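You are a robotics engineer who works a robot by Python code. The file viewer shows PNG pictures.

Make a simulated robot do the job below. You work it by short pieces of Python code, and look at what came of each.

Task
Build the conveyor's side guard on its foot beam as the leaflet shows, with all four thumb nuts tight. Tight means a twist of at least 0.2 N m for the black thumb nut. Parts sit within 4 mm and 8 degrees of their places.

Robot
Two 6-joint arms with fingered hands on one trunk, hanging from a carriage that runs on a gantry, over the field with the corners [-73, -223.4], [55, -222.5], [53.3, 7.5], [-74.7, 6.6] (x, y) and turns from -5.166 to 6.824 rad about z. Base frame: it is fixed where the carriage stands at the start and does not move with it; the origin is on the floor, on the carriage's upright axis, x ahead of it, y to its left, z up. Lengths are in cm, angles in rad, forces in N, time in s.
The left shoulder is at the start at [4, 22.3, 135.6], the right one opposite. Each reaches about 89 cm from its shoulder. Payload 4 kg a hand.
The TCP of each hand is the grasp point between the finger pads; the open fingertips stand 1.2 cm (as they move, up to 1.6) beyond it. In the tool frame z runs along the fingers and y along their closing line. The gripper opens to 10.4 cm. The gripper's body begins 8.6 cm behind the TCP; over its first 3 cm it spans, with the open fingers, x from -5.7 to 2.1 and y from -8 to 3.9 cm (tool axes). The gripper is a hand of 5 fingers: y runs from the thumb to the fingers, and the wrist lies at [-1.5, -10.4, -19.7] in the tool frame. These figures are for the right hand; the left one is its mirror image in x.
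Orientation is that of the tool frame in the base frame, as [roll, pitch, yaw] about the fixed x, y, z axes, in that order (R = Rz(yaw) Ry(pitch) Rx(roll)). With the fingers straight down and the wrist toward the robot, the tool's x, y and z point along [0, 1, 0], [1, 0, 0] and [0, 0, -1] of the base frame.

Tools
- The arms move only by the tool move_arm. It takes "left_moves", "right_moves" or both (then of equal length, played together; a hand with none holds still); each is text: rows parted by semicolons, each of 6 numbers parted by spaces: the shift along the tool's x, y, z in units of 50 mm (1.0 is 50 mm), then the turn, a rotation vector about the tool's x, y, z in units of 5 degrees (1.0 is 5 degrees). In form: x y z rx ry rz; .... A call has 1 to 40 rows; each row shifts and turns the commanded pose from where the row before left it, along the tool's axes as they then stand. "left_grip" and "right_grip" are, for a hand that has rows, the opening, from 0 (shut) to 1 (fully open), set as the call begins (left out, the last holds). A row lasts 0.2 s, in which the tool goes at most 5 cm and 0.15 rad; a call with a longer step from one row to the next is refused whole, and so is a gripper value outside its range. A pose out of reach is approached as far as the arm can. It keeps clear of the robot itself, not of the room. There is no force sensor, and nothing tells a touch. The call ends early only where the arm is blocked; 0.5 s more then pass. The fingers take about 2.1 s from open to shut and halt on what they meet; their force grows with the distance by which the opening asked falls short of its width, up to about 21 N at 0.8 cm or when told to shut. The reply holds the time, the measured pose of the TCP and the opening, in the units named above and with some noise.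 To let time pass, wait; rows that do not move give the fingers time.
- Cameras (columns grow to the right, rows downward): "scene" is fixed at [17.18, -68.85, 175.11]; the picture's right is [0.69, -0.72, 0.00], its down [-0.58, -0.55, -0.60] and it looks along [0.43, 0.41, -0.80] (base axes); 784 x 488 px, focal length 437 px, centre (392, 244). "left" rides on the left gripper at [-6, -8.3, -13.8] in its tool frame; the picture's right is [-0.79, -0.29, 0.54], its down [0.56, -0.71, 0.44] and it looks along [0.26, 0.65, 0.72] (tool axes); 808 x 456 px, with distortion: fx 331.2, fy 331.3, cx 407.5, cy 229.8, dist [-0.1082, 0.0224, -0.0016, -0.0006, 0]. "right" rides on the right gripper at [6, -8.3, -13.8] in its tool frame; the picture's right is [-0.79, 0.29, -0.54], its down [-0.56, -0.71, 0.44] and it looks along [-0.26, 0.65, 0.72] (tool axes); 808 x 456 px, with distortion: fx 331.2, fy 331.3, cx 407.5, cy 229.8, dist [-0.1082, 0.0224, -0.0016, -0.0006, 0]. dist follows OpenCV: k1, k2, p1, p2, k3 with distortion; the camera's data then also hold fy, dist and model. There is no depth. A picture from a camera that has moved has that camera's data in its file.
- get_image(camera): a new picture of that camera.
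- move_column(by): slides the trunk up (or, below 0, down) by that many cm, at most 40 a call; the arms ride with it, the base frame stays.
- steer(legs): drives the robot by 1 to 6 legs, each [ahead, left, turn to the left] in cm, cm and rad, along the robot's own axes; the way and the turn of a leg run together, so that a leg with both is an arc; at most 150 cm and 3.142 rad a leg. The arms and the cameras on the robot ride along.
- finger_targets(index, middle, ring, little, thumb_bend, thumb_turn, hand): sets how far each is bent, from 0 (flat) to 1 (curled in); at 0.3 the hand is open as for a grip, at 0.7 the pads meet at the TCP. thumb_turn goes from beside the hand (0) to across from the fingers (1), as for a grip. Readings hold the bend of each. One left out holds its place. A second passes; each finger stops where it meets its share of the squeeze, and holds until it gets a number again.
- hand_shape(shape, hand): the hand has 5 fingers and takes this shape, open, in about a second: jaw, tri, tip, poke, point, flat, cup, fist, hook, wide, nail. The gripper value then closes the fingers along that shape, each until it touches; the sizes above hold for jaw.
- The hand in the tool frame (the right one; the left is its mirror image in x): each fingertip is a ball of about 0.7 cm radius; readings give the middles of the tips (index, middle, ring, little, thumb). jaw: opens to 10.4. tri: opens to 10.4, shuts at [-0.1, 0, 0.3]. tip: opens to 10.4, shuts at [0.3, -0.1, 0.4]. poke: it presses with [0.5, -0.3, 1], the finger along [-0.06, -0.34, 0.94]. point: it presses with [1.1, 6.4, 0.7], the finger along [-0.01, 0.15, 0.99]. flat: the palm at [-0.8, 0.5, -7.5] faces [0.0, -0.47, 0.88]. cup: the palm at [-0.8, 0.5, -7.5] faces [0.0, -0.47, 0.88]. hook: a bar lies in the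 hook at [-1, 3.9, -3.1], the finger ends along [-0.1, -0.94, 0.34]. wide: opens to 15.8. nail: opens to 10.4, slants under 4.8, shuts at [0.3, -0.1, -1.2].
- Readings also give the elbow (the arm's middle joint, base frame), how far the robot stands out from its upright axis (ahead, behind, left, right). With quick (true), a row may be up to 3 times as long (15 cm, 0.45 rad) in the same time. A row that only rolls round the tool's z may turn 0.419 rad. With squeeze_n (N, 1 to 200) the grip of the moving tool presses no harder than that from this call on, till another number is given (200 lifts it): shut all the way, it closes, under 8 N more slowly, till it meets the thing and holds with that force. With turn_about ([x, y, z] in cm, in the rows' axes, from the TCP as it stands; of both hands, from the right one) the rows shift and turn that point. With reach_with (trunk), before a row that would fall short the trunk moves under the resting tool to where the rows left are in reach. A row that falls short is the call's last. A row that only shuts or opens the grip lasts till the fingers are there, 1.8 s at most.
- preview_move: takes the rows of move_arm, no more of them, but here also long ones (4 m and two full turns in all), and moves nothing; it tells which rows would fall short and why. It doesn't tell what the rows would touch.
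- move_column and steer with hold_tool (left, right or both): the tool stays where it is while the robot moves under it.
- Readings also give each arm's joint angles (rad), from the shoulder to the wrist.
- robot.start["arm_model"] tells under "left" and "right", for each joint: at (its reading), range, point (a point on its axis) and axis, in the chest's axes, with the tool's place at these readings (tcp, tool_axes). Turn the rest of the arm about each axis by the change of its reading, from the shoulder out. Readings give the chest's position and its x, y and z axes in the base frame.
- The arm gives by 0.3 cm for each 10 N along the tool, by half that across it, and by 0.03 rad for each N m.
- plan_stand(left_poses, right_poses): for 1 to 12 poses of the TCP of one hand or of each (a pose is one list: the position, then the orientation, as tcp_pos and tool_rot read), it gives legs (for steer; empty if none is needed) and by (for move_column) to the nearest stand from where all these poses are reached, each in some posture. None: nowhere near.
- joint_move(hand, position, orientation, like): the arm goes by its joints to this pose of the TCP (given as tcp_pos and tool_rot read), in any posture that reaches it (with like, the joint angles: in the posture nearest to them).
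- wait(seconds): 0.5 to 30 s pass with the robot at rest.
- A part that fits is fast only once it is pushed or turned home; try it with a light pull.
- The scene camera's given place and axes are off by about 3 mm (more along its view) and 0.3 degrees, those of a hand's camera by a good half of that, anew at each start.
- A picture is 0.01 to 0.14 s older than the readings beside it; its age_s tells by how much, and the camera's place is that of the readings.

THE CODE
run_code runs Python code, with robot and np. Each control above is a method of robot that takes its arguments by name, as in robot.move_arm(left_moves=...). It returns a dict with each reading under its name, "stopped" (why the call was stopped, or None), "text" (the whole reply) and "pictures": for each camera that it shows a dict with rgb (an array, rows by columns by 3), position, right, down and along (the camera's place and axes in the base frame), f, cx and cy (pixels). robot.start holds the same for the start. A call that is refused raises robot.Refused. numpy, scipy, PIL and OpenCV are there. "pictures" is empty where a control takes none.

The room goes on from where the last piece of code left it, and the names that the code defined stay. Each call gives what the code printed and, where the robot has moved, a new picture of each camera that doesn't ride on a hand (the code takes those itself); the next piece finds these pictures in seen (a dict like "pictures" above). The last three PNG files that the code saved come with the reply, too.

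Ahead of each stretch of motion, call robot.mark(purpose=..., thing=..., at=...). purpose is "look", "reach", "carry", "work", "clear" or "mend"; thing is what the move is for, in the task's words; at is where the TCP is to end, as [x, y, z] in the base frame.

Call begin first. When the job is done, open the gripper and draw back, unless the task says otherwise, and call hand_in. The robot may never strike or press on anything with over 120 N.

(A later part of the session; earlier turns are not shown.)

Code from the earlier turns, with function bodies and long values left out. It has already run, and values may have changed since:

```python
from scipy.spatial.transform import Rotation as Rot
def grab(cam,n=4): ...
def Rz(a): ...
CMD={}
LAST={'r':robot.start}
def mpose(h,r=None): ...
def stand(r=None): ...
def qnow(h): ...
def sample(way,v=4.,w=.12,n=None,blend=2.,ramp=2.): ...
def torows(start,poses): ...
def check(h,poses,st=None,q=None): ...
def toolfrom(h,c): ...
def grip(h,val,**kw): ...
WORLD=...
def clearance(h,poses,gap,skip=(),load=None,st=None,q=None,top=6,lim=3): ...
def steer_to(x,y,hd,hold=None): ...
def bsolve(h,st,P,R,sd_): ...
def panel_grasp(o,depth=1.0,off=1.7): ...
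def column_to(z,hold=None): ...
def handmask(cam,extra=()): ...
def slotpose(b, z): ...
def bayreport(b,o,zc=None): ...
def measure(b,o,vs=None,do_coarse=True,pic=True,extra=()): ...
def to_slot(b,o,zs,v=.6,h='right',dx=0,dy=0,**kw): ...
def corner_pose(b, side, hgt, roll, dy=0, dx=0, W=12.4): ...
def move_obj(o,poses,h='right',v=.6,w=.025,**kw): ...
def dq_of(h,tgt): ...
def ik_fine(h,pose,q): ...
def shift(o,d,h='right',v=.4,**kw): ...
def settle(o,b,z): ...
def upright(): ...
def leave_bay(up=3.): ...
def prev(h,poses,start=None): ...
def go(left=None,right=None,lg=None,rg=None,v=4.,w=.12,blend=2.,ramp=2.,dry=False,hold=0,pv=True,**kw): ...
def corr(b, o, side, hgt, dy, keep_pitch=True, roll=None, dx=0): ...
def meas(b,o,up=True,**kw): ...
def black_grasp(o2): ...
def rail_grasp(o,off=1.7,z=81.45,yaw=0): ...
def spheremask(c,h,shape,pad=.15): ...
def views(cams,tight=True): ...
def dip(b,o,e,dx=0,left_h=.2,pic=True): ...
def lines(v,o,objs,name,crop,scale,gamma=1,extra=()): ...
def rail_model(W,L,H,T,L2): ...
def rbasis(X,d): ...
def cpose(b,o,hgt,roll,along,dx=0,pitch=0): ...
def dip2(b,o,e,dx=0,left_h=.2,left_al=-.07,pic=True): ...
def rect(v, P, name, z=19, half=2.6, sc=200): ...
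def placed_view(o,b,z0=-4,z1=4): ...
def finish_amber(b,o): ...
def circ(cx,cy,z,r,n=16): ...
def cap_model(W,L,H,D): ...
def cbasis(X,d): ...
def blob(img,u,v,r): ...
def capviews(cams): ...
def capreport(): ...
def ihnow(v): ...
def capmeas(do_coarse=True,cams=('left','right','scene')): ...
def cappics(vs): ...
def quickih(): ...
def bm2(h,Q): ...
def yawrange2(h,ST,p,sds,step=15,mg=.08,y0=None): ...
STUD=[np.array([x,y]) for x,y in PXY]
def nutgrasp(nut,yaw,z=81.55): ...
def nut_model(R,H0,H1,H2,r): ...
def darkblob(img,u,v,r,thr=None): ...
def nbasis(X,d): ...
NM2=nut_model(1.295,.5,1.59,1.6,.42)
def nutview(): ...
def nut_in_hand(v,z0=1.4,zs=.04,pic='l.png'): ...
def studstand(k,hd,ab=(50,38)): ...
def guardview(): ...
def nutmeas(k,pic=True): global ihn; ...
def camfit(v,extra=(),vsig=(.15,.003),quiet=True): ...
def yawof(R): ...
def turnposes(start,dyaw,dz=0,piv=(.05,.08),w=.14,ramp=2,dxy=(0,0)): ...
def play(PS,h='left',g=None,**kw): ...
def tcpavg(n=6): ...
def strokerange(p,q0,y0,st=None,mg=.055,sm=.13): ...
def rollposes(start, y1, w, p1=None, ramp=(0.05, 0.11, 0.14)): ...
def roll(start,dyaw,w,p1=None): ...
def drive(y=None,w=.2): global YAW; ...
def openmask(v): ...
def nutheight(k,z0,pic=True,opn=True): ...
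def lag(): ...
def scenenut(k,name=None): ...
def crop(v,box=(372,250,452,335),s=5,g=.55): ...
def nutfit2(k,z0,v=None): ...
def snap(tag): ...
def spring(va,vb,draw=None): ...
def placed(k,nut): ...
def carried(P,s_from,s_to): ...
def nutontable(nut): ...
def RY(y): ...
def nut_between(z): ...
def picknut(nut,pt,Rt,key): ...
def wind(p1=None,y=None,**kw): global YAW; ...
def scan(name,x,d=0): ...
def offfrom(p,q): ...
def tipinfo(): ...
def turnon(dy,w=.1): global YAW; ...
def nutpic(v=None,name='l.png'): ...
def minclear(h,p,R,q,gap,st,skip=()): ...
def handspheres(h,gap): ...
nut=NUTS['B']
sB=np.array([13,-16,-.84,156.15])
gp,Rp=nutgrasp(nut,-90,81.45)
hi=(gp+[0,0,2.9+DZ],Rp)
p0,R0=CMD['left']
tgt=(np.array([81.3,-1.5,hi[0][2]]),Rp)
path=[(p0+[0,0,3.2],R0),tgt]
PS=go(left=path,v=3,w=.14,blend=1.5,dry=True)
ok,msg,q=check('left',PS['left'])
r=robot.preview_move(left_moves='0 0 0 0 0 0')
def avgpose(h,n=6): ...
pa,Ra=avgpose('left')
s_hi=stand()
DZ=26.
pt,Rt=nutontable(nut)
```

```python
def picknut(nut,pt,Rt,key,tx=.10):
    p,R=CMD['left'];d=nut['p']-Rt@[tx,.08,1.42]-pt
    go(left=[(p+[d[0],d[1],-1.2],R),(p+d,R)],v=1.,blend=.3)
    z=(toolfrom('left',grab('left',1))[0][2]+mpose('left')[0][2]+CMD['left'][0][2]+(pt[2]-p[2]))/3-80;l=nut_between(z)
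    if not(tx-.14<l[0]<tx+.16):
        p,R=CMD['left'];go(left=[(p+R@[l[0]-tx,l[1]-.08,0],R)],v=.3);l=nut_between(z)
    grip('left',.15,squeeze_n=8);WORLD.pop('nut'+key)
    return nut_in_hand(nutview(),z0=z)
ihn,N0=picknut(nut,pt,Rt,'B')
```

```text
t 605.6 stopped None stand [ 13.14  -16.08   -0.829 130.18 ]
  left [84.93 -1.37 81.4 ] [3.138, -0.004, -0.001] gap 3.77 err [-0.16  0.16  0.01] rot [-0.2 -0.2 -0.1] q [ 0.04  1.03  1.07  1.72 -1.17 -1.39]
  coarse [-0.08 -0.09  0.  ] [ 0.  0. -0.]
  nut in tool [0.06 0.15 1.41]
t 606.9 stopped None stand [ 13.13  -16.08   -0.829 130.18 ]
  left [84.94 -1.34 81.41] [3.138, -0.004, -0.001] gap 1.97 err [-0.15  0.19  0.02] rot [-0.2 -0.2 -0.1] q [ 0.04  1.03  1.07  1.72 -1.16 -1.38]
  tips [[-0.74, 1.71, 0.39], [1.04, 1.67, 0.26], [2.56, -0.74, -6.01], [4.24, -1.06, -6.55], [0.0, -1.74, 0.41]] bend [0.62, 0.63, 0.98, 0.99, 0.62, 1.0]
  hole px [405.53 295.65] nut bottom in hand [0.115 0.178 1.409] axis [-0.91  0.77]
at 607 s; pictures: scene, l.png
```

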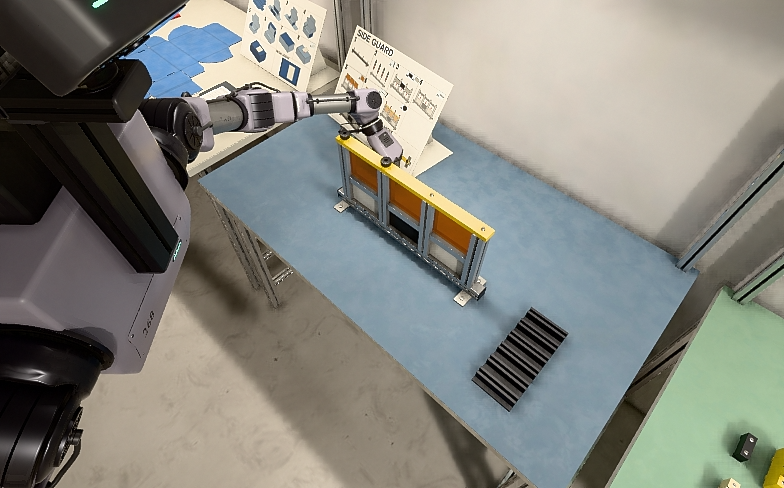

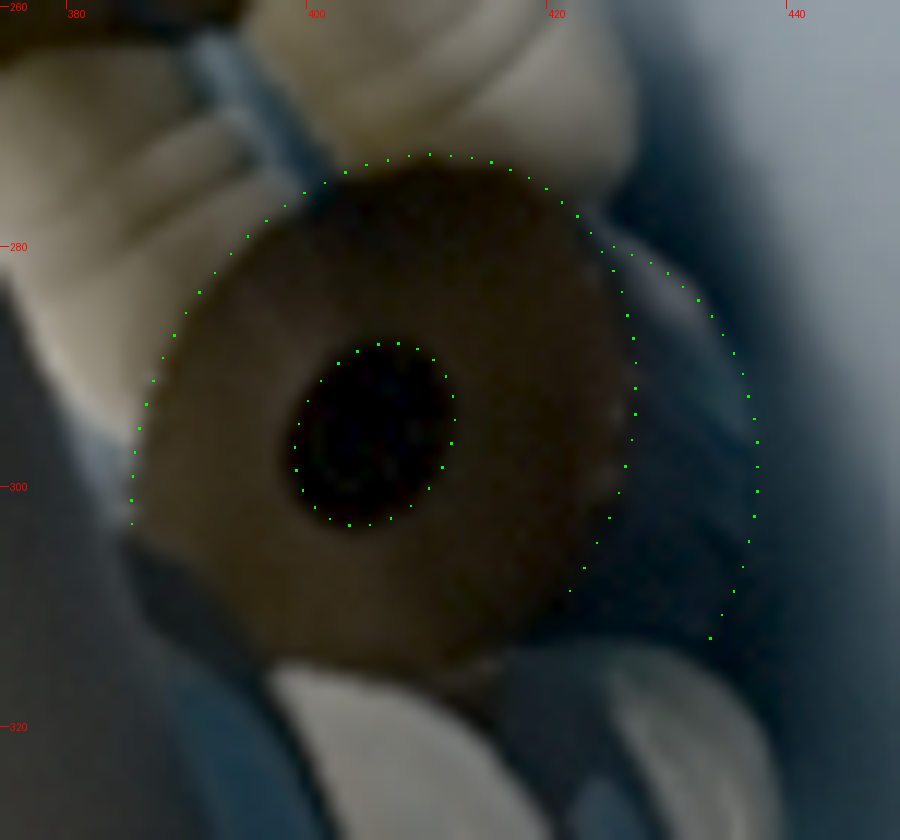

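```python
stH=stand().copy();stH[3]=s_hi[3];pL=(CMD['left'][0]+[0,0,stH[3]-stand()[3]],CMD['left'][1])
def carrypath(p0,k,Y0,ya):
    tg=np.r_[STUD[k],107.0]-RY(Y0)@[ihn[0][0],ihn[0][1],0]+[.17,-.03,0]
    return [(p0*.65+tg*.35+[1.5,0,1.6],RY(ya*.65+Y0*.35)),(p0*.2+tg*.8+[.5,0,.9],RY(ya*.2+Y0*.8)),(tg,RY(Y0))]
for Y0 in(84,80,76,70):
    PS=sample([pL]+carrypath(pL[0],2,Y0,-90),3.5,.145,None,2.,2.);ok,msg,q=check('left',PS,st=stH);print(Y0,ok,msg)
clearance('left',PS,2.,lim=4,load=(ihn,NM2),st=stH)
robot.mark(purpose='carry',thing='third black thumb nut',at=[71.5,-29.4,105.9])
column_to(s_hi[3])
ihn,N0=nut_in_hand(nutview(),z0=1.41);print(LAST['r']['left_fingertips'])
```

```text
84 True n 23 margin 0.05 smin 0.18 dq 0.35 q [ 0.55 -0.05  0.98 -0.53 -1.95  2.24]
80 True n 23 margin 0.08 smin 0.18 dq 0.34 q [ 0.52 -0.05  1.01 -0.57 -1.93  2.17]
76 True n 22 margin 0.11 smin 0.18 dq 0.35 q [ 0.5  -0.06  1.04 -0.6  -1.9   2.1 ]
70 True n 22 margin 0.15 smin 0.18 dq 0.34 q [ 0.46 -0.07  1.09 -0.64 -1.86  2.  ]
  clearance: [('post3', 'tip', 1.6, 19), ('post3', 'load', 1.6, 20), ('cap', 'tip', 2.0, 21), ('cap', 'load', 2.2, 21), ('up2', 'tip', 3.3, 21), ('up3', 'tip', 3.4, 21)]
t 610.7 stopped None stand [ 13.1   -16.14   -0.829 156.11 ]
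  left [ 85.06  -1.41 107.24] [3.138, -0.006, -0.001] gap 1.99 err [-0.03  0.12 -0.08] rot [-0.2 -0.3 -0.1] q [ 0.04  1.03  1.07  1.72 -1.16 -1.38]
  right [  8.1  -65.5  116.06] [3.139, -0.002, 0.389] gap 4.8 err [-0.15  0.42 -0.06] rot [-0.1 -0.2 -0.1] q [-0.52  0.56  2.4   0.04 -1.3   0.78]
  hole px [405.24 295.48] nut bottom in hand [0.144 0.191 1.415] axis [0.87 1.12]
[[-0.74, 1.71, 0.39], [1.04, 1.67, 0.26], [2.74, -0.36, -6.61], [4.29, -0.8, -6.99], [0.05, -1.71, 0.24]]
at 611 s; pictures: scene, l.png
```

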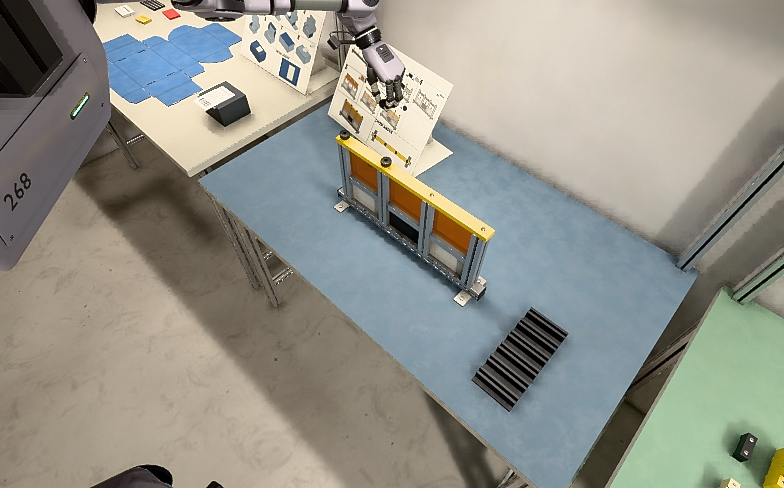

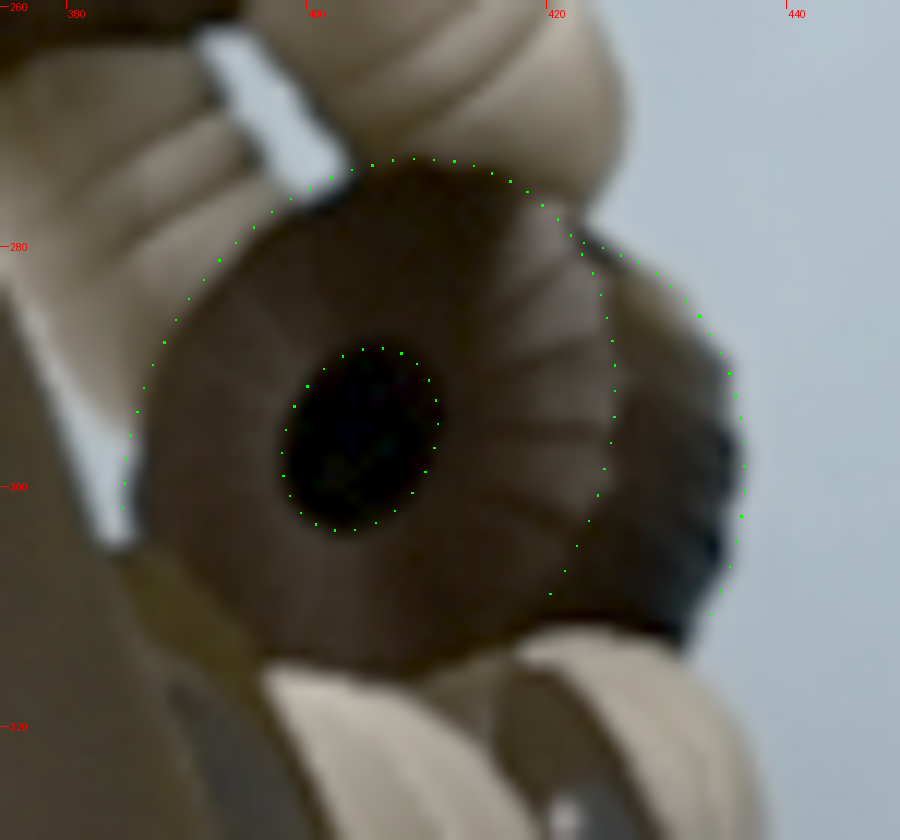

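```python
Y0=80.;path=carrypath(CMD['left'][0],2,Y0,-90)
PS=go(left=path,v=3.5,w=.14,dry=True)
ok,msg,q=check('left',PS['left'])
if ok and 'every row is in reach' in robot.preview_move(left_moves=torows(CMD['left'],PS['left']))['text']:
    go(left=path,v=3.5,w=.14);YAW=Y0;print(LAST['r']['left_fingertips'])
    v,N,e=nutmeas(2)
```

```text
left n 24 margin 0.08 smin 0.18 dq 0.32 q [ 0.52 -0.05  1.01 -0.57 -1.93  2.17]
  preview: every row is in reach
left fingertips at the last pose, as now bent (base frame): [[72.7, -28.0, 106.5], [71.0, -27.8, 106.6], [68.9, -29.5, 113.5], [67.3, -29.6, 114.0], [71.4, -31.2, 106.7]]
t 615.8 stopped None stand [ 13.1   -16.14   -0.829 156.12 ]
  left [ 71.77 -29.53 106.86] [3.141, 0.009, 2.968] gap 1.99 err [-0.04  0.11 -0.14] rot [-0.1 -0.5  0.1] q [ 0.52 -0.05  1.02 -0.57 -1.92  2.17]
[[-0.71, 1.64, 0.46], [1.04, 1.67, 0.26], [2.74, -0.36, -6.61], [4.26, -0.74, -7.03], [0.03, -1.83, 0.31]]
  in hand [0.143 0.099 1.418] [0.6 1. ] tcp [ 71.71 -29.52 107.08] cam-only [ 71.72 -29.56 106.97] cmd [ 71.81 -29.64 107.  ] 
  nut bottom vs stud tip [ 0.069 -0.004  1.091] lean [-1.1  1.4]
at 616 s; pictures: scene, l.png
```

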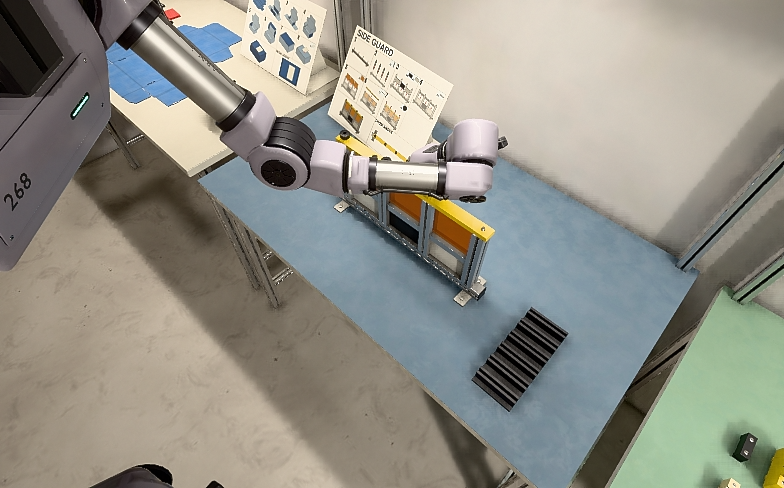

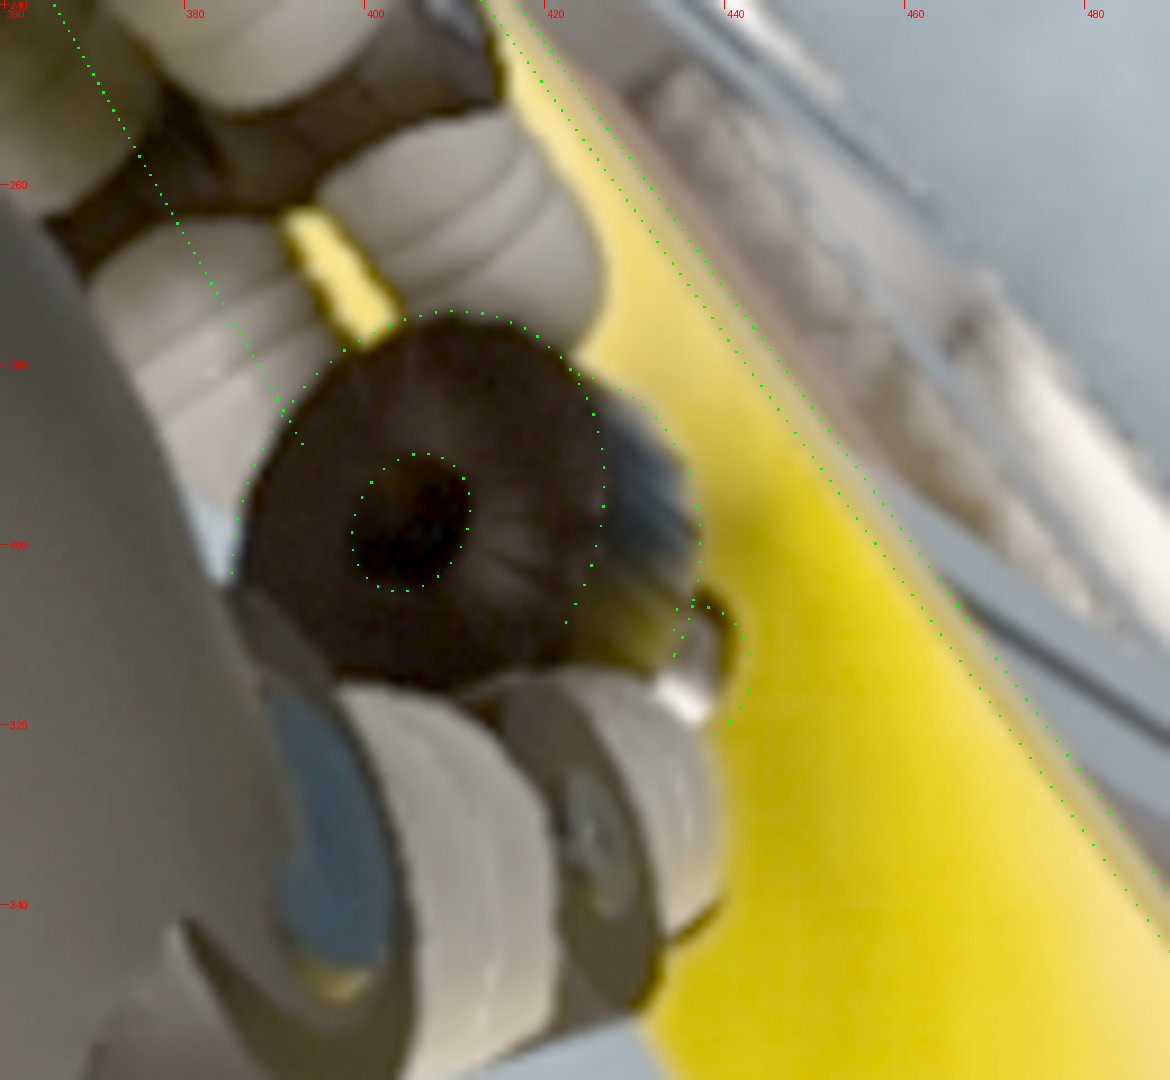

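```python
e0=e.copy();p,R=CMD['left'];go(left=[(p+np.r_[-e[:2]*.8,-(e[2]-.2)],R)],v=.5)
v,N,e=nutmeas(2,pic=False)
if np.linalg.norm(e[:2])<.2:
    p,R=CMD['left'];go(left=[(p+np.r_[-e[:2]*.6,-(e[2]+.2)/2-.28],R)],v=.25)
    v,N,e=nutmeas(2)
```

```text
t 616.9 stopped None stand [ 13.1   -16.14   -0.829 156.12 ]
  left [ 71.89 -29.48 106.18] [-3.141, 0.008, 2.962] gap 1.99 err [0.14 0.16 0.07] rot [-0.1 -0.4 -0.3] q [ 0.52 -0.05  0.99 -0.57 -1.9   2.18]
  in hand [0.132 0.111 1.417] [0.5 1. ] tcp [ 71.71 -29.52 106.21] cam-only [ 71.79 -29.57 106.09] cmd [ 71.75 -29.64 106.11] 
  nut bottom vs stud tip [ 0.082 -0.001  0.226] lean [-0.9  1.4]
t 617.8 stopped None stand [ 13.11  -16.13   -0.829 156.12 ]
  left [ 71.61 -29.54 105.77] [3.14, 0.01, 2.962] gap 1.95 err [-0.09  0.1   0.15] rot [-0.  -0.6 -0.3] q [ 0.51 -0.05  0.98 -0.57 -1.89  2.19]
  in hand [0.155 0.156 1.415] [0.7 0.9] tcp [ 71.64 -29.48 105.86] cam-only [ 71.67 -29.46 105.68] cmd [ 71.7  -29.64 105.62] 
  nut bottom vs stud tip [-0.003  0.099 -0.126] lean [-1.1  1.3]
at 618 s; pictures: scene, l.png
```

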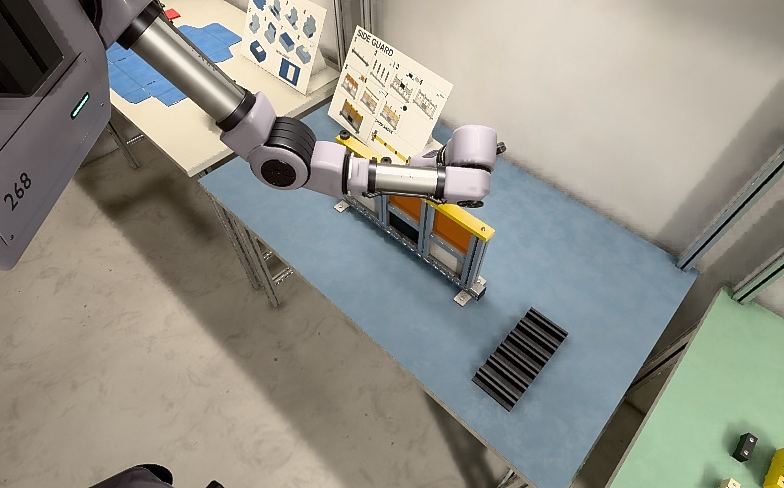

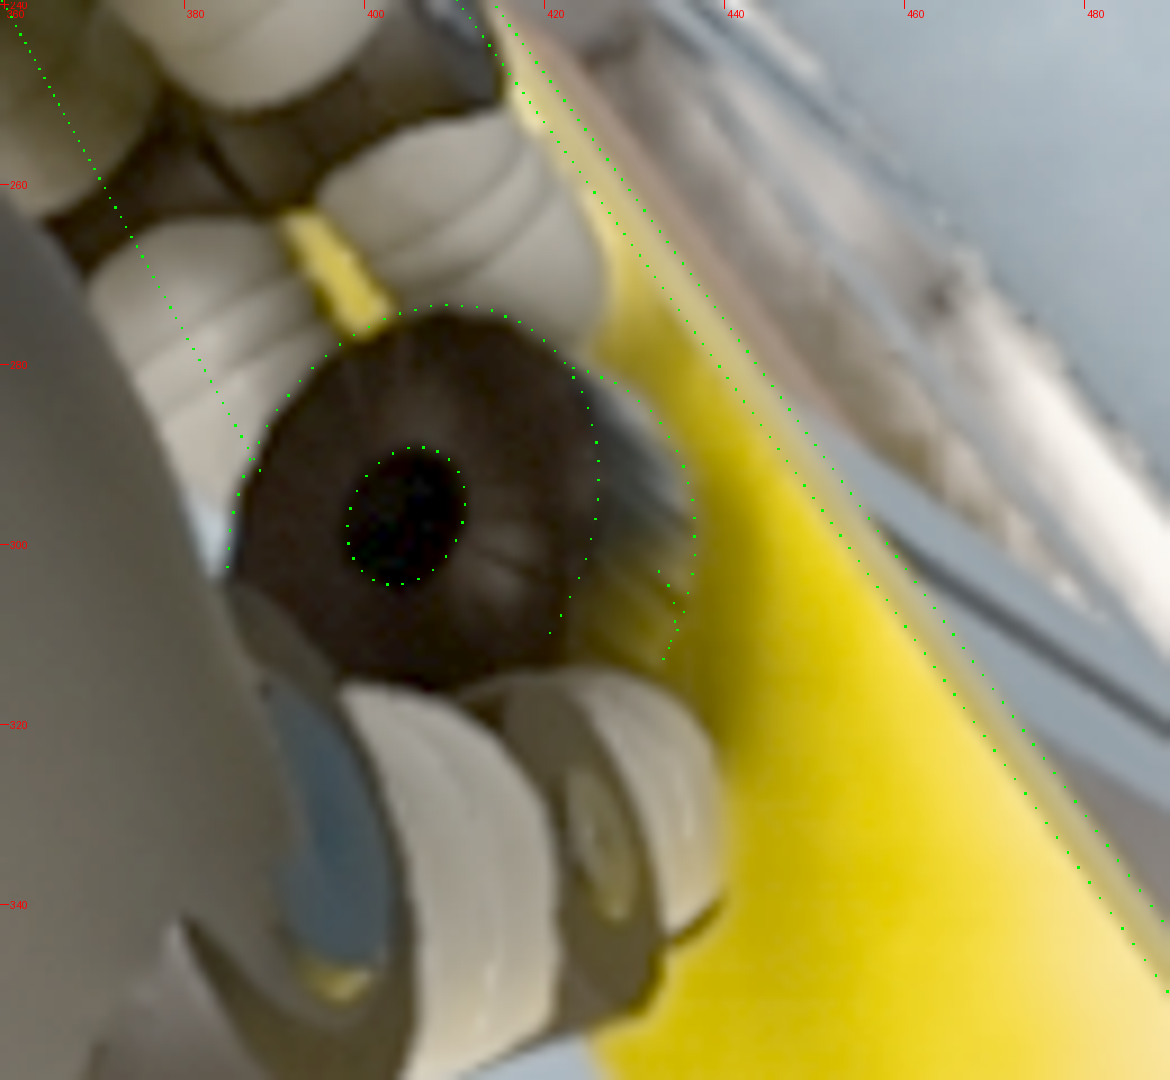

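```python
rg_=strokerange(np.r_[STUD[2],105.4],qnow('left'),YAW);print(rg_)
YHI,YLO=rg_[0][0]-3.,rg_[1][0]+3.
robot.mark(purpose='work',thing='third black thumb nut',at=[71.53,-29.4,105.6])
PS=turnposes(CMD['left'],YLO-YAW,dz=-.15,piv=(0.14,0.11),w=.13);print(len(PS))
play(PS);YAW=YLO;tipinfo()
v,N,e=nutmeas(2,pic=False);za=avgpose('left',4)[0][2]
p,R=CMD['left'];go(left=[(p+[0,0,.45],R)],v=.25)
v,N,e=nutmeas(2);print('rose',avgpose('left',4)[0][2]-za)
```

```text
[(90.0, array([ 0.57, -0.04,  0.89, -0.47, -1.94,  2.36])), (-166.0, array([ 0.63,  0.27,  0.92,  0.76, -1.95, -2.12]))]
35
t 625.1 stopped None stand [ 13.11  -16.15   -0.829 156.11 ]
  left [ 71.45 -29.13 105.6 ] [-3.139, -0.003, -1.273] gap 2.06 err [-0.2   0.21  0.13] rot [-0.1 -0.2  0.1] q [ 0.6   0.29  0.99  0.8  -1.95 -2.05]
   tips [-0.71, 1.64, 0.46] [0.99, 1.68, 0.23] [-0.04, -1.65, 0.3] gap None
  in hand [0.23  0.202 1.412] [0.8 0.8] tcp [ 71.54 -29.17 105.76] cam-only [ 71.45 -29.16 105.68] cmd [ 71.65 -29.34 105.47] 
  nut bottom vs stud tip [-0.108 -0.054 -0.219] lean [-0.7 -0.8]
t 626.0 stopped None stand [ 13.08  -16.13   -0.829 156.11 ]
  left [ 71.49 -29.2  105.77] [-3.14, 0.0, -1.268] gap 1.99 err [-0.16  0.14 -0.15] rot [ 0.  -0.1  0.3] q [ 0.6   0.29  0.99  0.8  -1.95 -2.05]
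  in hand [0.171 0.114 1.416] [0.7 0.7] tcp [ 71.54 -29.18 105.88] cam-only [ 71.5  -29.12 105.81] cmd [ 71.65 -29.34 105.92] 
  nut bottom vs stud tip [-0.047  0.022 -0.102] lean [-0.6 -0.9]
rose 0.1293928293144262
at 626 s; pictures: scene, l.png
```

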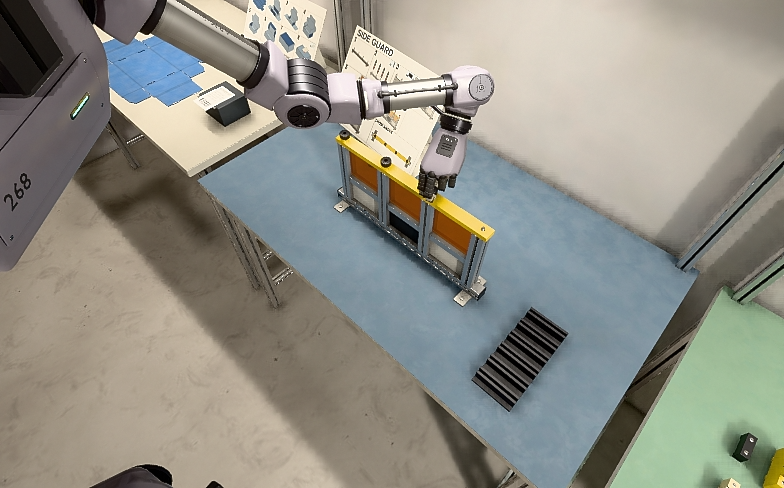

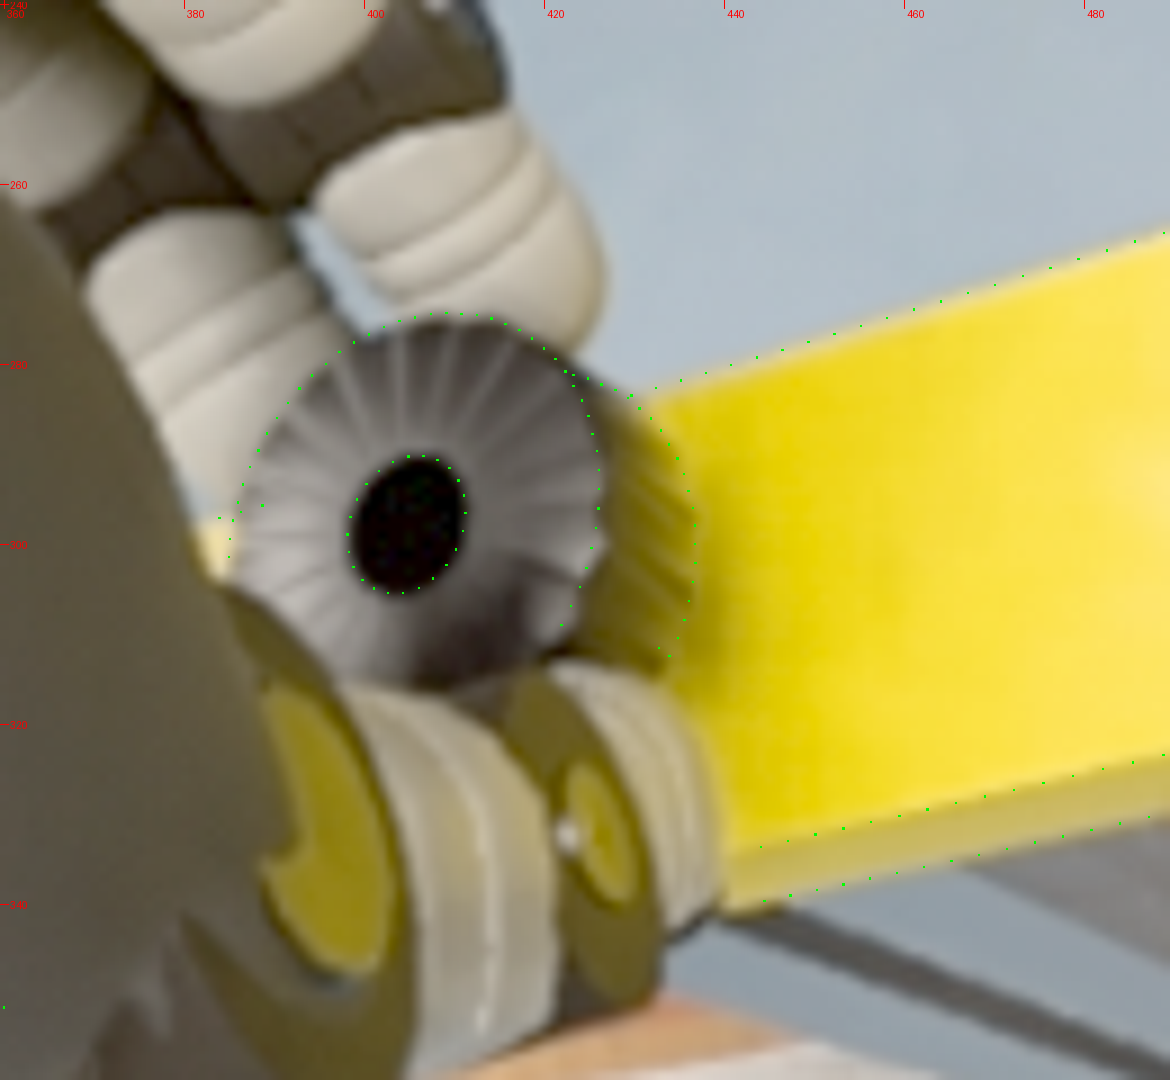

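```python
AOFF=np.array([-.1,.14,.09])
robot.mark(purpose='work',thing='third black thumb nut',at=[71.53,-29.4,105.45])
wind(np.r_[STUD[2],105.55]-AOFF,squeeze_n=200);v,N=nutheight(2,104.42,pic=False);z0=N['p'][2]-.09
for zt in(105.5,105.45,105.4,105.33):
    drive();tipinfo()
    wind(np.r_[STUD[2],zt]-AOFF);v,N=nutheight(2,z0);z0=N['p'][2]-.09
```

```text
t 631.3 stopped None stand [ 13.1   -16.14   -0.829 156.12 ]
  left [ 71.66 -29.31 105.37] [3.135, 0.009, 3.093] gap 3.55 err [ 0.03  0.23 -0.09] rot [ 0.4 -0.5  0.2] q [ 0.55 -0.04  0.92 -0.5  -1.93  2.32]
  coarse [ 0.03 -0.01  0.22] [ 0.  0. -0.]
  tcp [ 71.56 -29.28 105.58] cmd [ 71.63 -29.54 105.46] nut [ 71.534 -29.393 104.584] over cap 0.714 in tool [ 0.03 -0.11  1.  ]
t 637.4 stopped None stand [ 13.09  -16.14   -0.829 156.11 ]
  left [ 71.48 -29.21 105.56] [-3.139, -0.001, -1.274] gap 1.63 err [-0.15  0.33  0.1 ] rot [-0.  -0.2  0. ] q [ 0.61  0.29  0.97  0.79 -1.94 -2.06]
   tips [-0.64, 1.54, 0.44] [1.02, 1.51, 0.27] [-0.02, -1.71, 0.34] gap None
t 642.7 stopped None stand [ 13.09  -16.13   -0.829 156.12 ]
  left [ 71.47 -29.22 105.57] [-3.141, 0.008, 3.094] gap 3.64 err [-0.16  0.32  0.16] rot [-0.1 -0.5  0.3] q [ 0.55 -0.04  0.93 -0.5  -1.93  2.31]
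  coarse [ 0.02 -0.01  0.07] [-0. -0. -0.]
  tcp [ 71.5  -29.22 105.57] cmd [ 71.63 -29.54 105.41] nut [ 71.545 -29.392 104.488] over cap 0.618 in tool [-0.04 -0.16  1.08]
t 648.9 stopped None stand [ 13.09  -16.14   -0.829 156.12 ]
  left [ 71.57 -29.3  105.47] [-3.14, 0.0, -1.273] gap 1.89 err [-0.06  0.24  0.06] rot [ 0.  -0.1  0.1] q [ 0.61  0.29  0.96  0.79 -1.94 -2.06]
   tips [-0.73, 1.59, 0.44] [0.94, 1.34, 0.36] [0.05, -1.71, 0.17] gap None
t 654.0 stopped None stand [ 13.1   -16.14   -0.829 156.12 ]
  left [ 71.56 -29.27 105.43] [3.139, 0.008, 3.096] gap 3.61 err [-0.07  0.27  0.07] rot [ 0.1 -0.5  0.4] q [ 0.55 -0.04  0.92 -0.5  -1.93  2.32]
  coarse [-0.01  0.08 -0.03] [ 0. -0.  0.]
  tcp [ 71.49 -29.26 105.51] cmd [ 71.63 -29.54 105.36] nut [ 71.543 -29.383 104.429] over cap 0.559 in tool [-0.04 -0.12  1.08]
t 660.0 stopped None stand [ 13.09  -16.14   -0.829 156.12 ]
  left [ 71.54 -29.31 105.44] [3.142, -0.005, -1.271] gap 1.67 err [-0.09  0.23  0.08] rot [-0.3 -0.1  0.2] q [ 0.61  0.29  0.97  0.8  -1.94 -2.06]
   tips [-0.65, 1.58, 0.4] [1.01, 1.37, 0.31] [-0.01, -1.71, 0.29] gap None
t 665.3 stopped None stand [ 13.09  -16.13   -0.829 156.12 ]
  left [ 71.51 -29.43 105.33] [-3.138, 0.009, 3.095] gap 3.6 err [-0.12  0.11  0.02] rot [-0.2 -0.5  0.3] q [ 0.55 -0.04  0.92 -0.5  -1.93  2.32]
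  coarse [0.02 0.06 0.08] [-0.  0.  0.]
  tcp [ 71.44 -29.3  105.52] cmd [ 71.63 -29.54 105.31] nut [ 71.545 -29.388 104.393] over cap 0.523 in tool [-0.1  -0.08  1.13]
t 671.5 stopped None stand [ 13.07  -16.14   -0.829 156.11 ]
  left [ 71.49 -29.42 105.32] [-3.135, -0.002, -1.275] gap 1.79 err [-0.14  0.12  0.01] rot [ 0.  -0.4 -0.1] q [ 0.6   0.29  0.98  0.79 -1.94 -2.06]
   tips [-0.69, 1.54, 0.44] [0.98, 1.35, 0.28] [0.08, -1.7, 0.32] gap None
t 676.7 stopped None stand [ 13.1   -16.14   -0.829 156.12 ]
  left [ 71.6  -29.27 105.27] [3.139, 0.004, 3.093] gap 3.52 err [-0.03  0.27  0.03] rot [ 0.1 -0.2  0.2] q [ 0.56 -0.04  0.91 -0.5  -1.92  2.32]
  coarse [ 0.01  0.06 -0.  ] [-0. -0. -0.]
  tcp [ 71.55 -29.18 105.42] cmd [ 71.63 -29.54 105.24] nut [ 71.545 -29.387 104.291] over cap 0.421 in tool [ 0.01 -0.21  1.13]
at 677 s; pictures: scene, l.png
```

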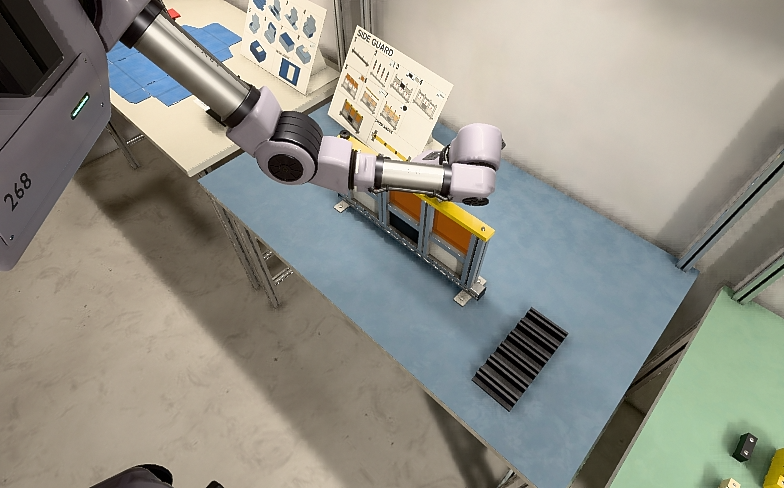

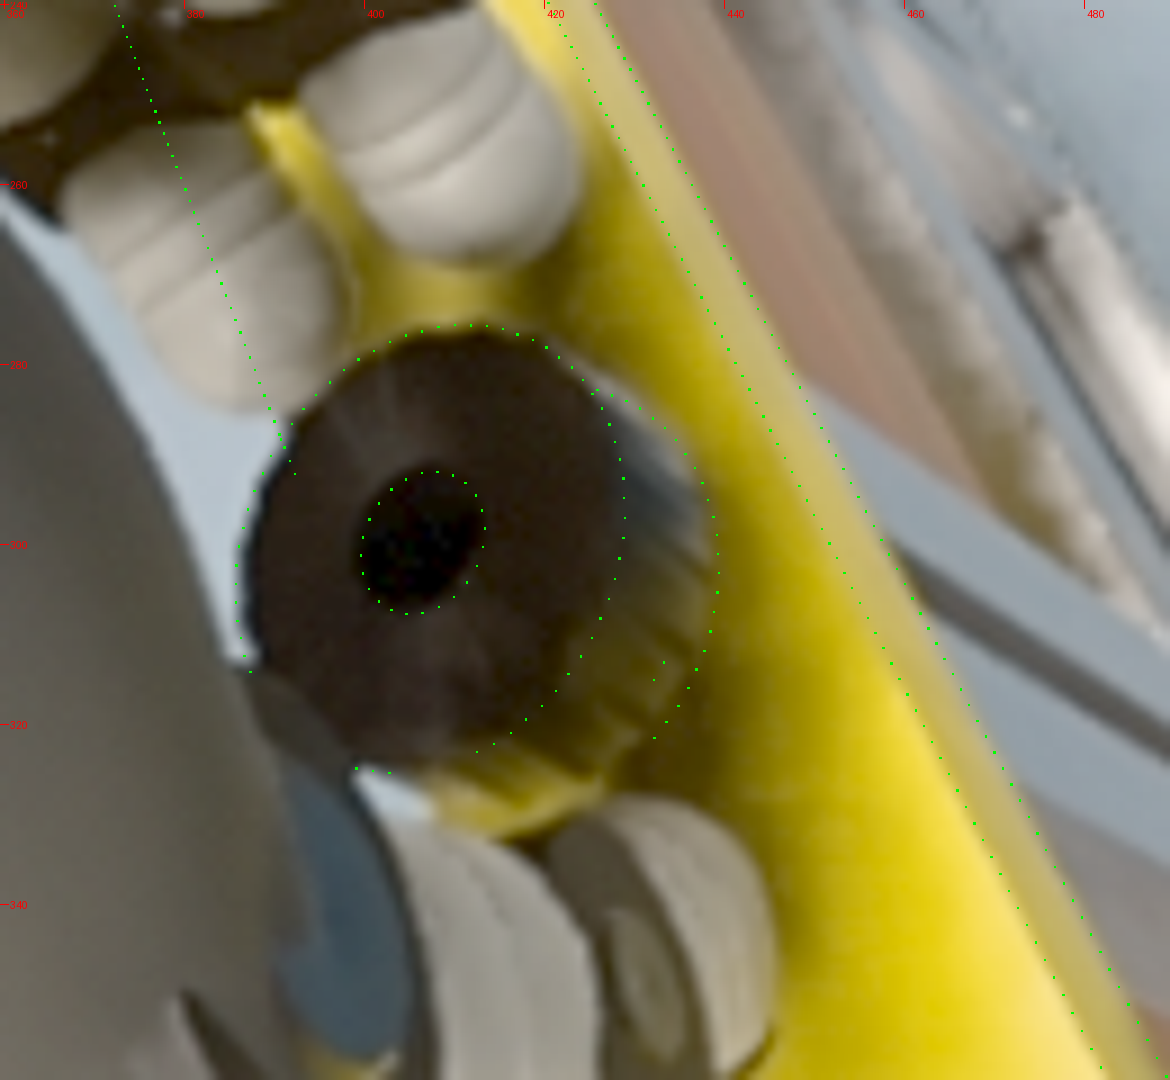

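```python
def yawlag(n=6):
    pa,Ra=avgpose('left',n);l=np.degrees(Rot.from_matrix(Ra@CMD['left'][1].T).as_rotvec());print('   lag',l.round(2),'shift',(pa-CMD['left'][0]).round(2));return l[2]
drive(y=YHI-170,w=.2);tipinfo();l=yawlag()
if l<.4:
    turnon(YLO-YAW,.1);l=yawlag()
va=nutpic()
```

```text
t 681.6 stopped None stand [ 13.08  -16.15   -0.829 156.11 ]
  left [ 71.54 -29.39 105.32] [3.141, -0.007, 0.123] gap 1.43 err [-0.09  0.15  0.08] rot [ 0.  -0.4  0. ] q [ 0.09  0.39  1.66  0.75 -1.2  -0.62]
   tips [-0.67, 1.51, 0.53] [0.96, 1.4, 0.42] [-0.03, -1.76, 0.27] gap None
   lag [-0.05 -0.53  0.2 ] shift [-0.15  0.15  0.11]
t 685.0 stopped None stand [ 13.08  -16.14   -0.829 156.11 ]
  left [ 71.51 -29.37 105.3 ] [-3.141, -0.006, -1.267] gap 1.51 err [-0.12  0.17  0.06] rot [-0.3 -0.1  0.4] q [ 0.6   0.29  0.97  0.8  -1.93 -2.06]
   tips [-0.71, 1.55, 0.45] [0.96, 1.4, 0.42] [-0.05, -1.71, 0.27] gap None
   lag [-0.4  -0.31  0.37] shift [-0.23  0.24  0.01]
at 685 s; pictures: scene, l.png
```

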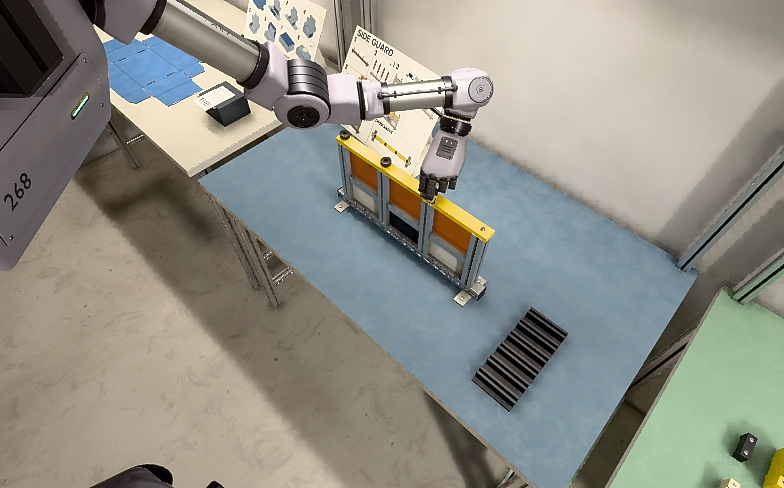

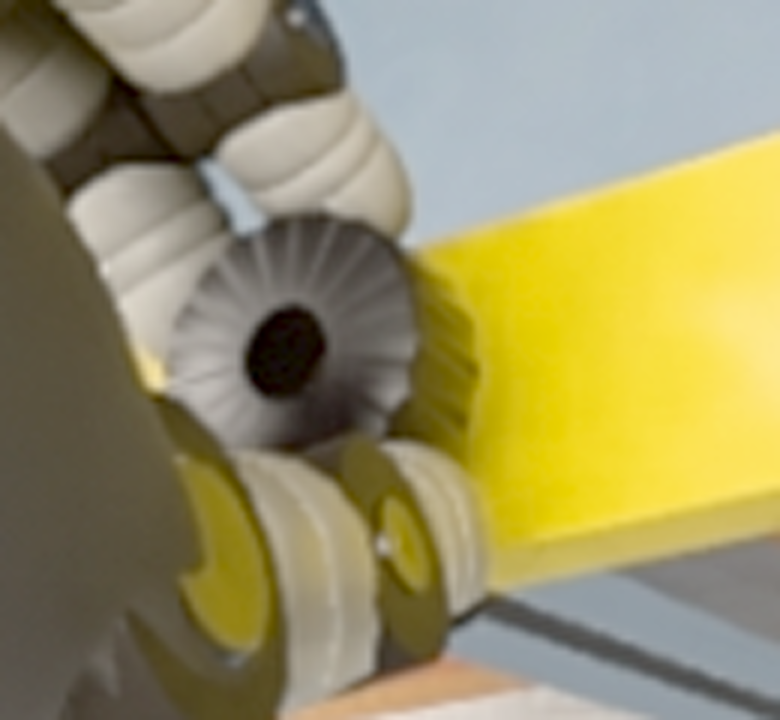

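```python
grip('left',.34);vb=guardview();x=spring(va,vb);yawlag()
v,N=nutheight(2,104.1)
```

```text
t 686.5 stopped None stand [ 13.09  -16.14   -0.829 156.12 ]
  left [ 71.51 -29.37 105.37] [-3.14, -0.005, -1.269] gap 3.75 err [-0.12  0.17  0.13] rot [-0.2 -0.2  0.3] q [ 0.6   0.29  0.97  0.8  -1.93 -2.06]
  tips [[-0.8, 2.48, 0.43], [0.93, 2.52, 0.44], [2.62, -0.7, -5.52], [4.24, -0.94, -6.19], [-0.05, -2.64, 0.29]] bend [0.56, 0.56, 0.95, 0.96, 0.55, 1.0]
  spring: n 181 shift [-0.007  0.009  0.138] turn deg [ 0.152 -0.061 -0.237] +- 0.008 res 0.09 => twist 0.14 N m
   lag [-0.3  -0.33  0.3 ] shift [-0.23  0.28  0.05]
  coarse [-0.01  0.   -0.25] [-0.  0.  0.]
  tcp [ 71.47 -29.31 105.36] cmd [ 71.63 -29.54 105.24] nut [ 71.499 -29.382 103.904] over cap 0.034 in tool [ 0.07 -0.01  1.46]
at 687 s; pictures: scene, l.png
```

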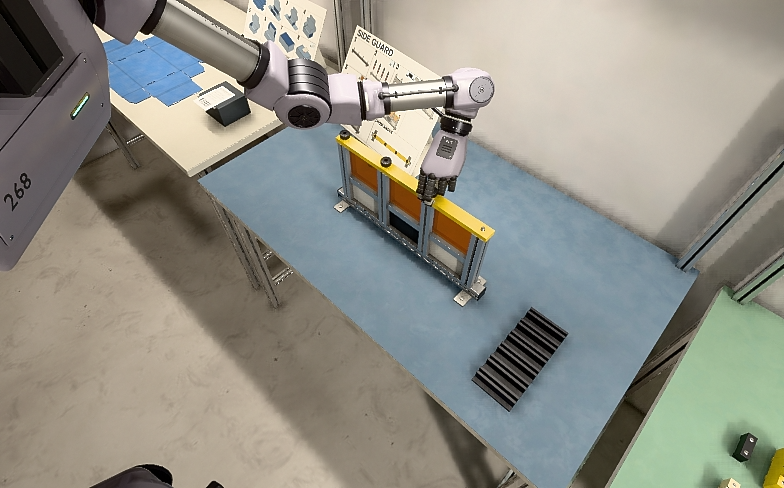

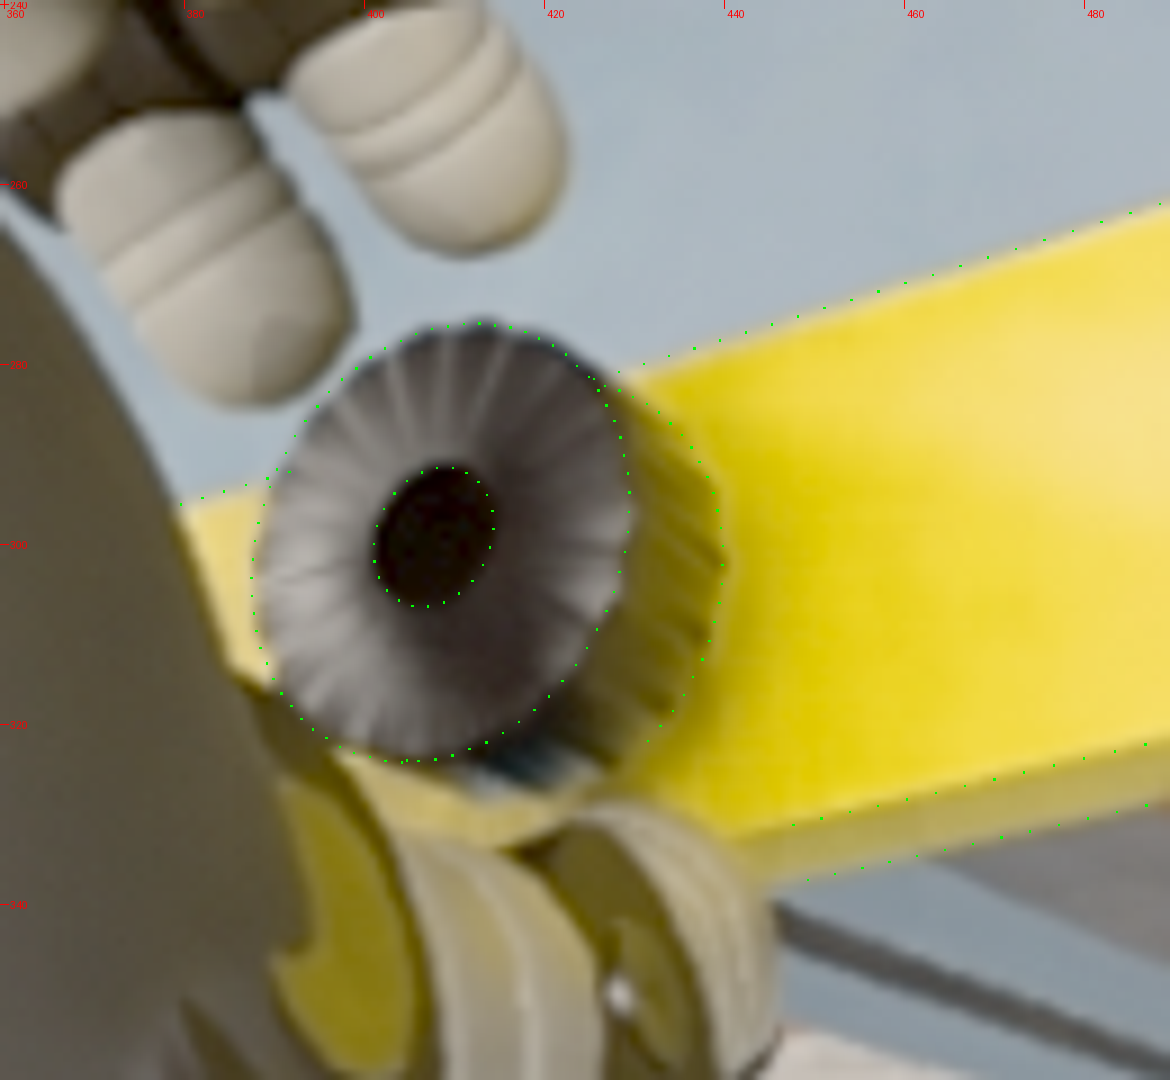

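```python
def tighten(k,y_from,steps=(35,15,15),zt=105.33,tx=.13):
    ym=y_from-25;wind(np.r_[STUD[k],zt]-AOFF-RY(ym)@[tx,0,0],y=y_from);l0=yawlag(8)
    for i,d in enumerate(steps):
        if i==0: drive(y=YAW-d,w=.07);tipinfo()
        else: turnon(-d,.07)
        l=yawlag(8)
        t=LAST['r']['left_fingertips']
        if l-l0>.55 or t[1][1]<1.1 or abs(t[4][0])>.25: break
    va=nutpic(name='a.png');grip('left',.34);vb=nutpic();return spring(va,vb)
x=tighten(2,-90)
```

```text
t 688.7 stopped None stand [ 13.09  -16.13   -0.829 156.12 ]
  left [ 71.49 -29.29 105.46] [3.141, -0.008, 0.004] gap 3.69 err [-0.02  0.2   0.22] rot [-0.  -0.5  0.2] q [ 0.12  0.41  1.63  0.84 -1.25 -0.75]
   lag [-0.06 -0.46  0.32] shift [-0.08  0.2   0.1 ]
t 692.3 stopped None stand [ 13.12  -16.16   -0.829 156.12 ]
  left [ 71.52 -29.34 105.46] [3.141, -0.004, -0.601] gap 1.87 err [0.01 0.15 0.22] rot [-0.2 -0.2  0.6] q [ 0.34  0.4   1.36  1.02 -1.59 -1.37]
   tips [-0.72, 1.73, 0.46] [0.99, 1.37, 0.31] [-0.07, -1.6, 0.14] gap None
   lag [-0.28 -0.13  0.5 ] shift [-0.08  0.21  0.04]
t 693.5 stopped None stand [ 13.12  -16.17   -0.829 156.11 ]
  left [ 71.48 -29.34 105.47] [3.14, -0.01, -0.856] gap 1.87 err [-0.03  0.15  0.23] rot [-0.5 -0.3  1. ] q [ 0.44  0.37  1.23  0.99 -1.74 -1.63]
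   tips [-0.72, 1.73, 0.46] [0.99, 1.33, 0.42] [-0.07, -1.6, 0.14] gap None
   lag [-0.42 -0.28  0.96] shift [-0.09  0.17  0.11]
t 695.0 stopped None stand [ 13.09  -16.14   -0.829 156.12 ]
  left [ 71.28 -29.27 105.34] [3.14, -0.001, -0.867] gap 3.64 err [-0.23  0.22  0.1 ] rot [-0.1  0.   0.3] q [ 0.44  0.37  1.22  0.98 -1.76 -1.64]
  tips [[-0.82, 2.5, 0.34], [0.96, 2.55, 0.3], [2.57, -0.74, -5.53], [4.2, -0.89, -6.34], [0.0, -2.61, 0.26]] bend [0.56, 0.56, 0.96, 0.97, 0.57, 1.0]
  spring: n 185 shift [-0.3    0.171 -0.073] turn deg [ 0.404  0.388 -0.722] +- 0.031 res 0.08 => twist 0.42 N m
at 695 s; pictures: scene, a.png, l.png
```

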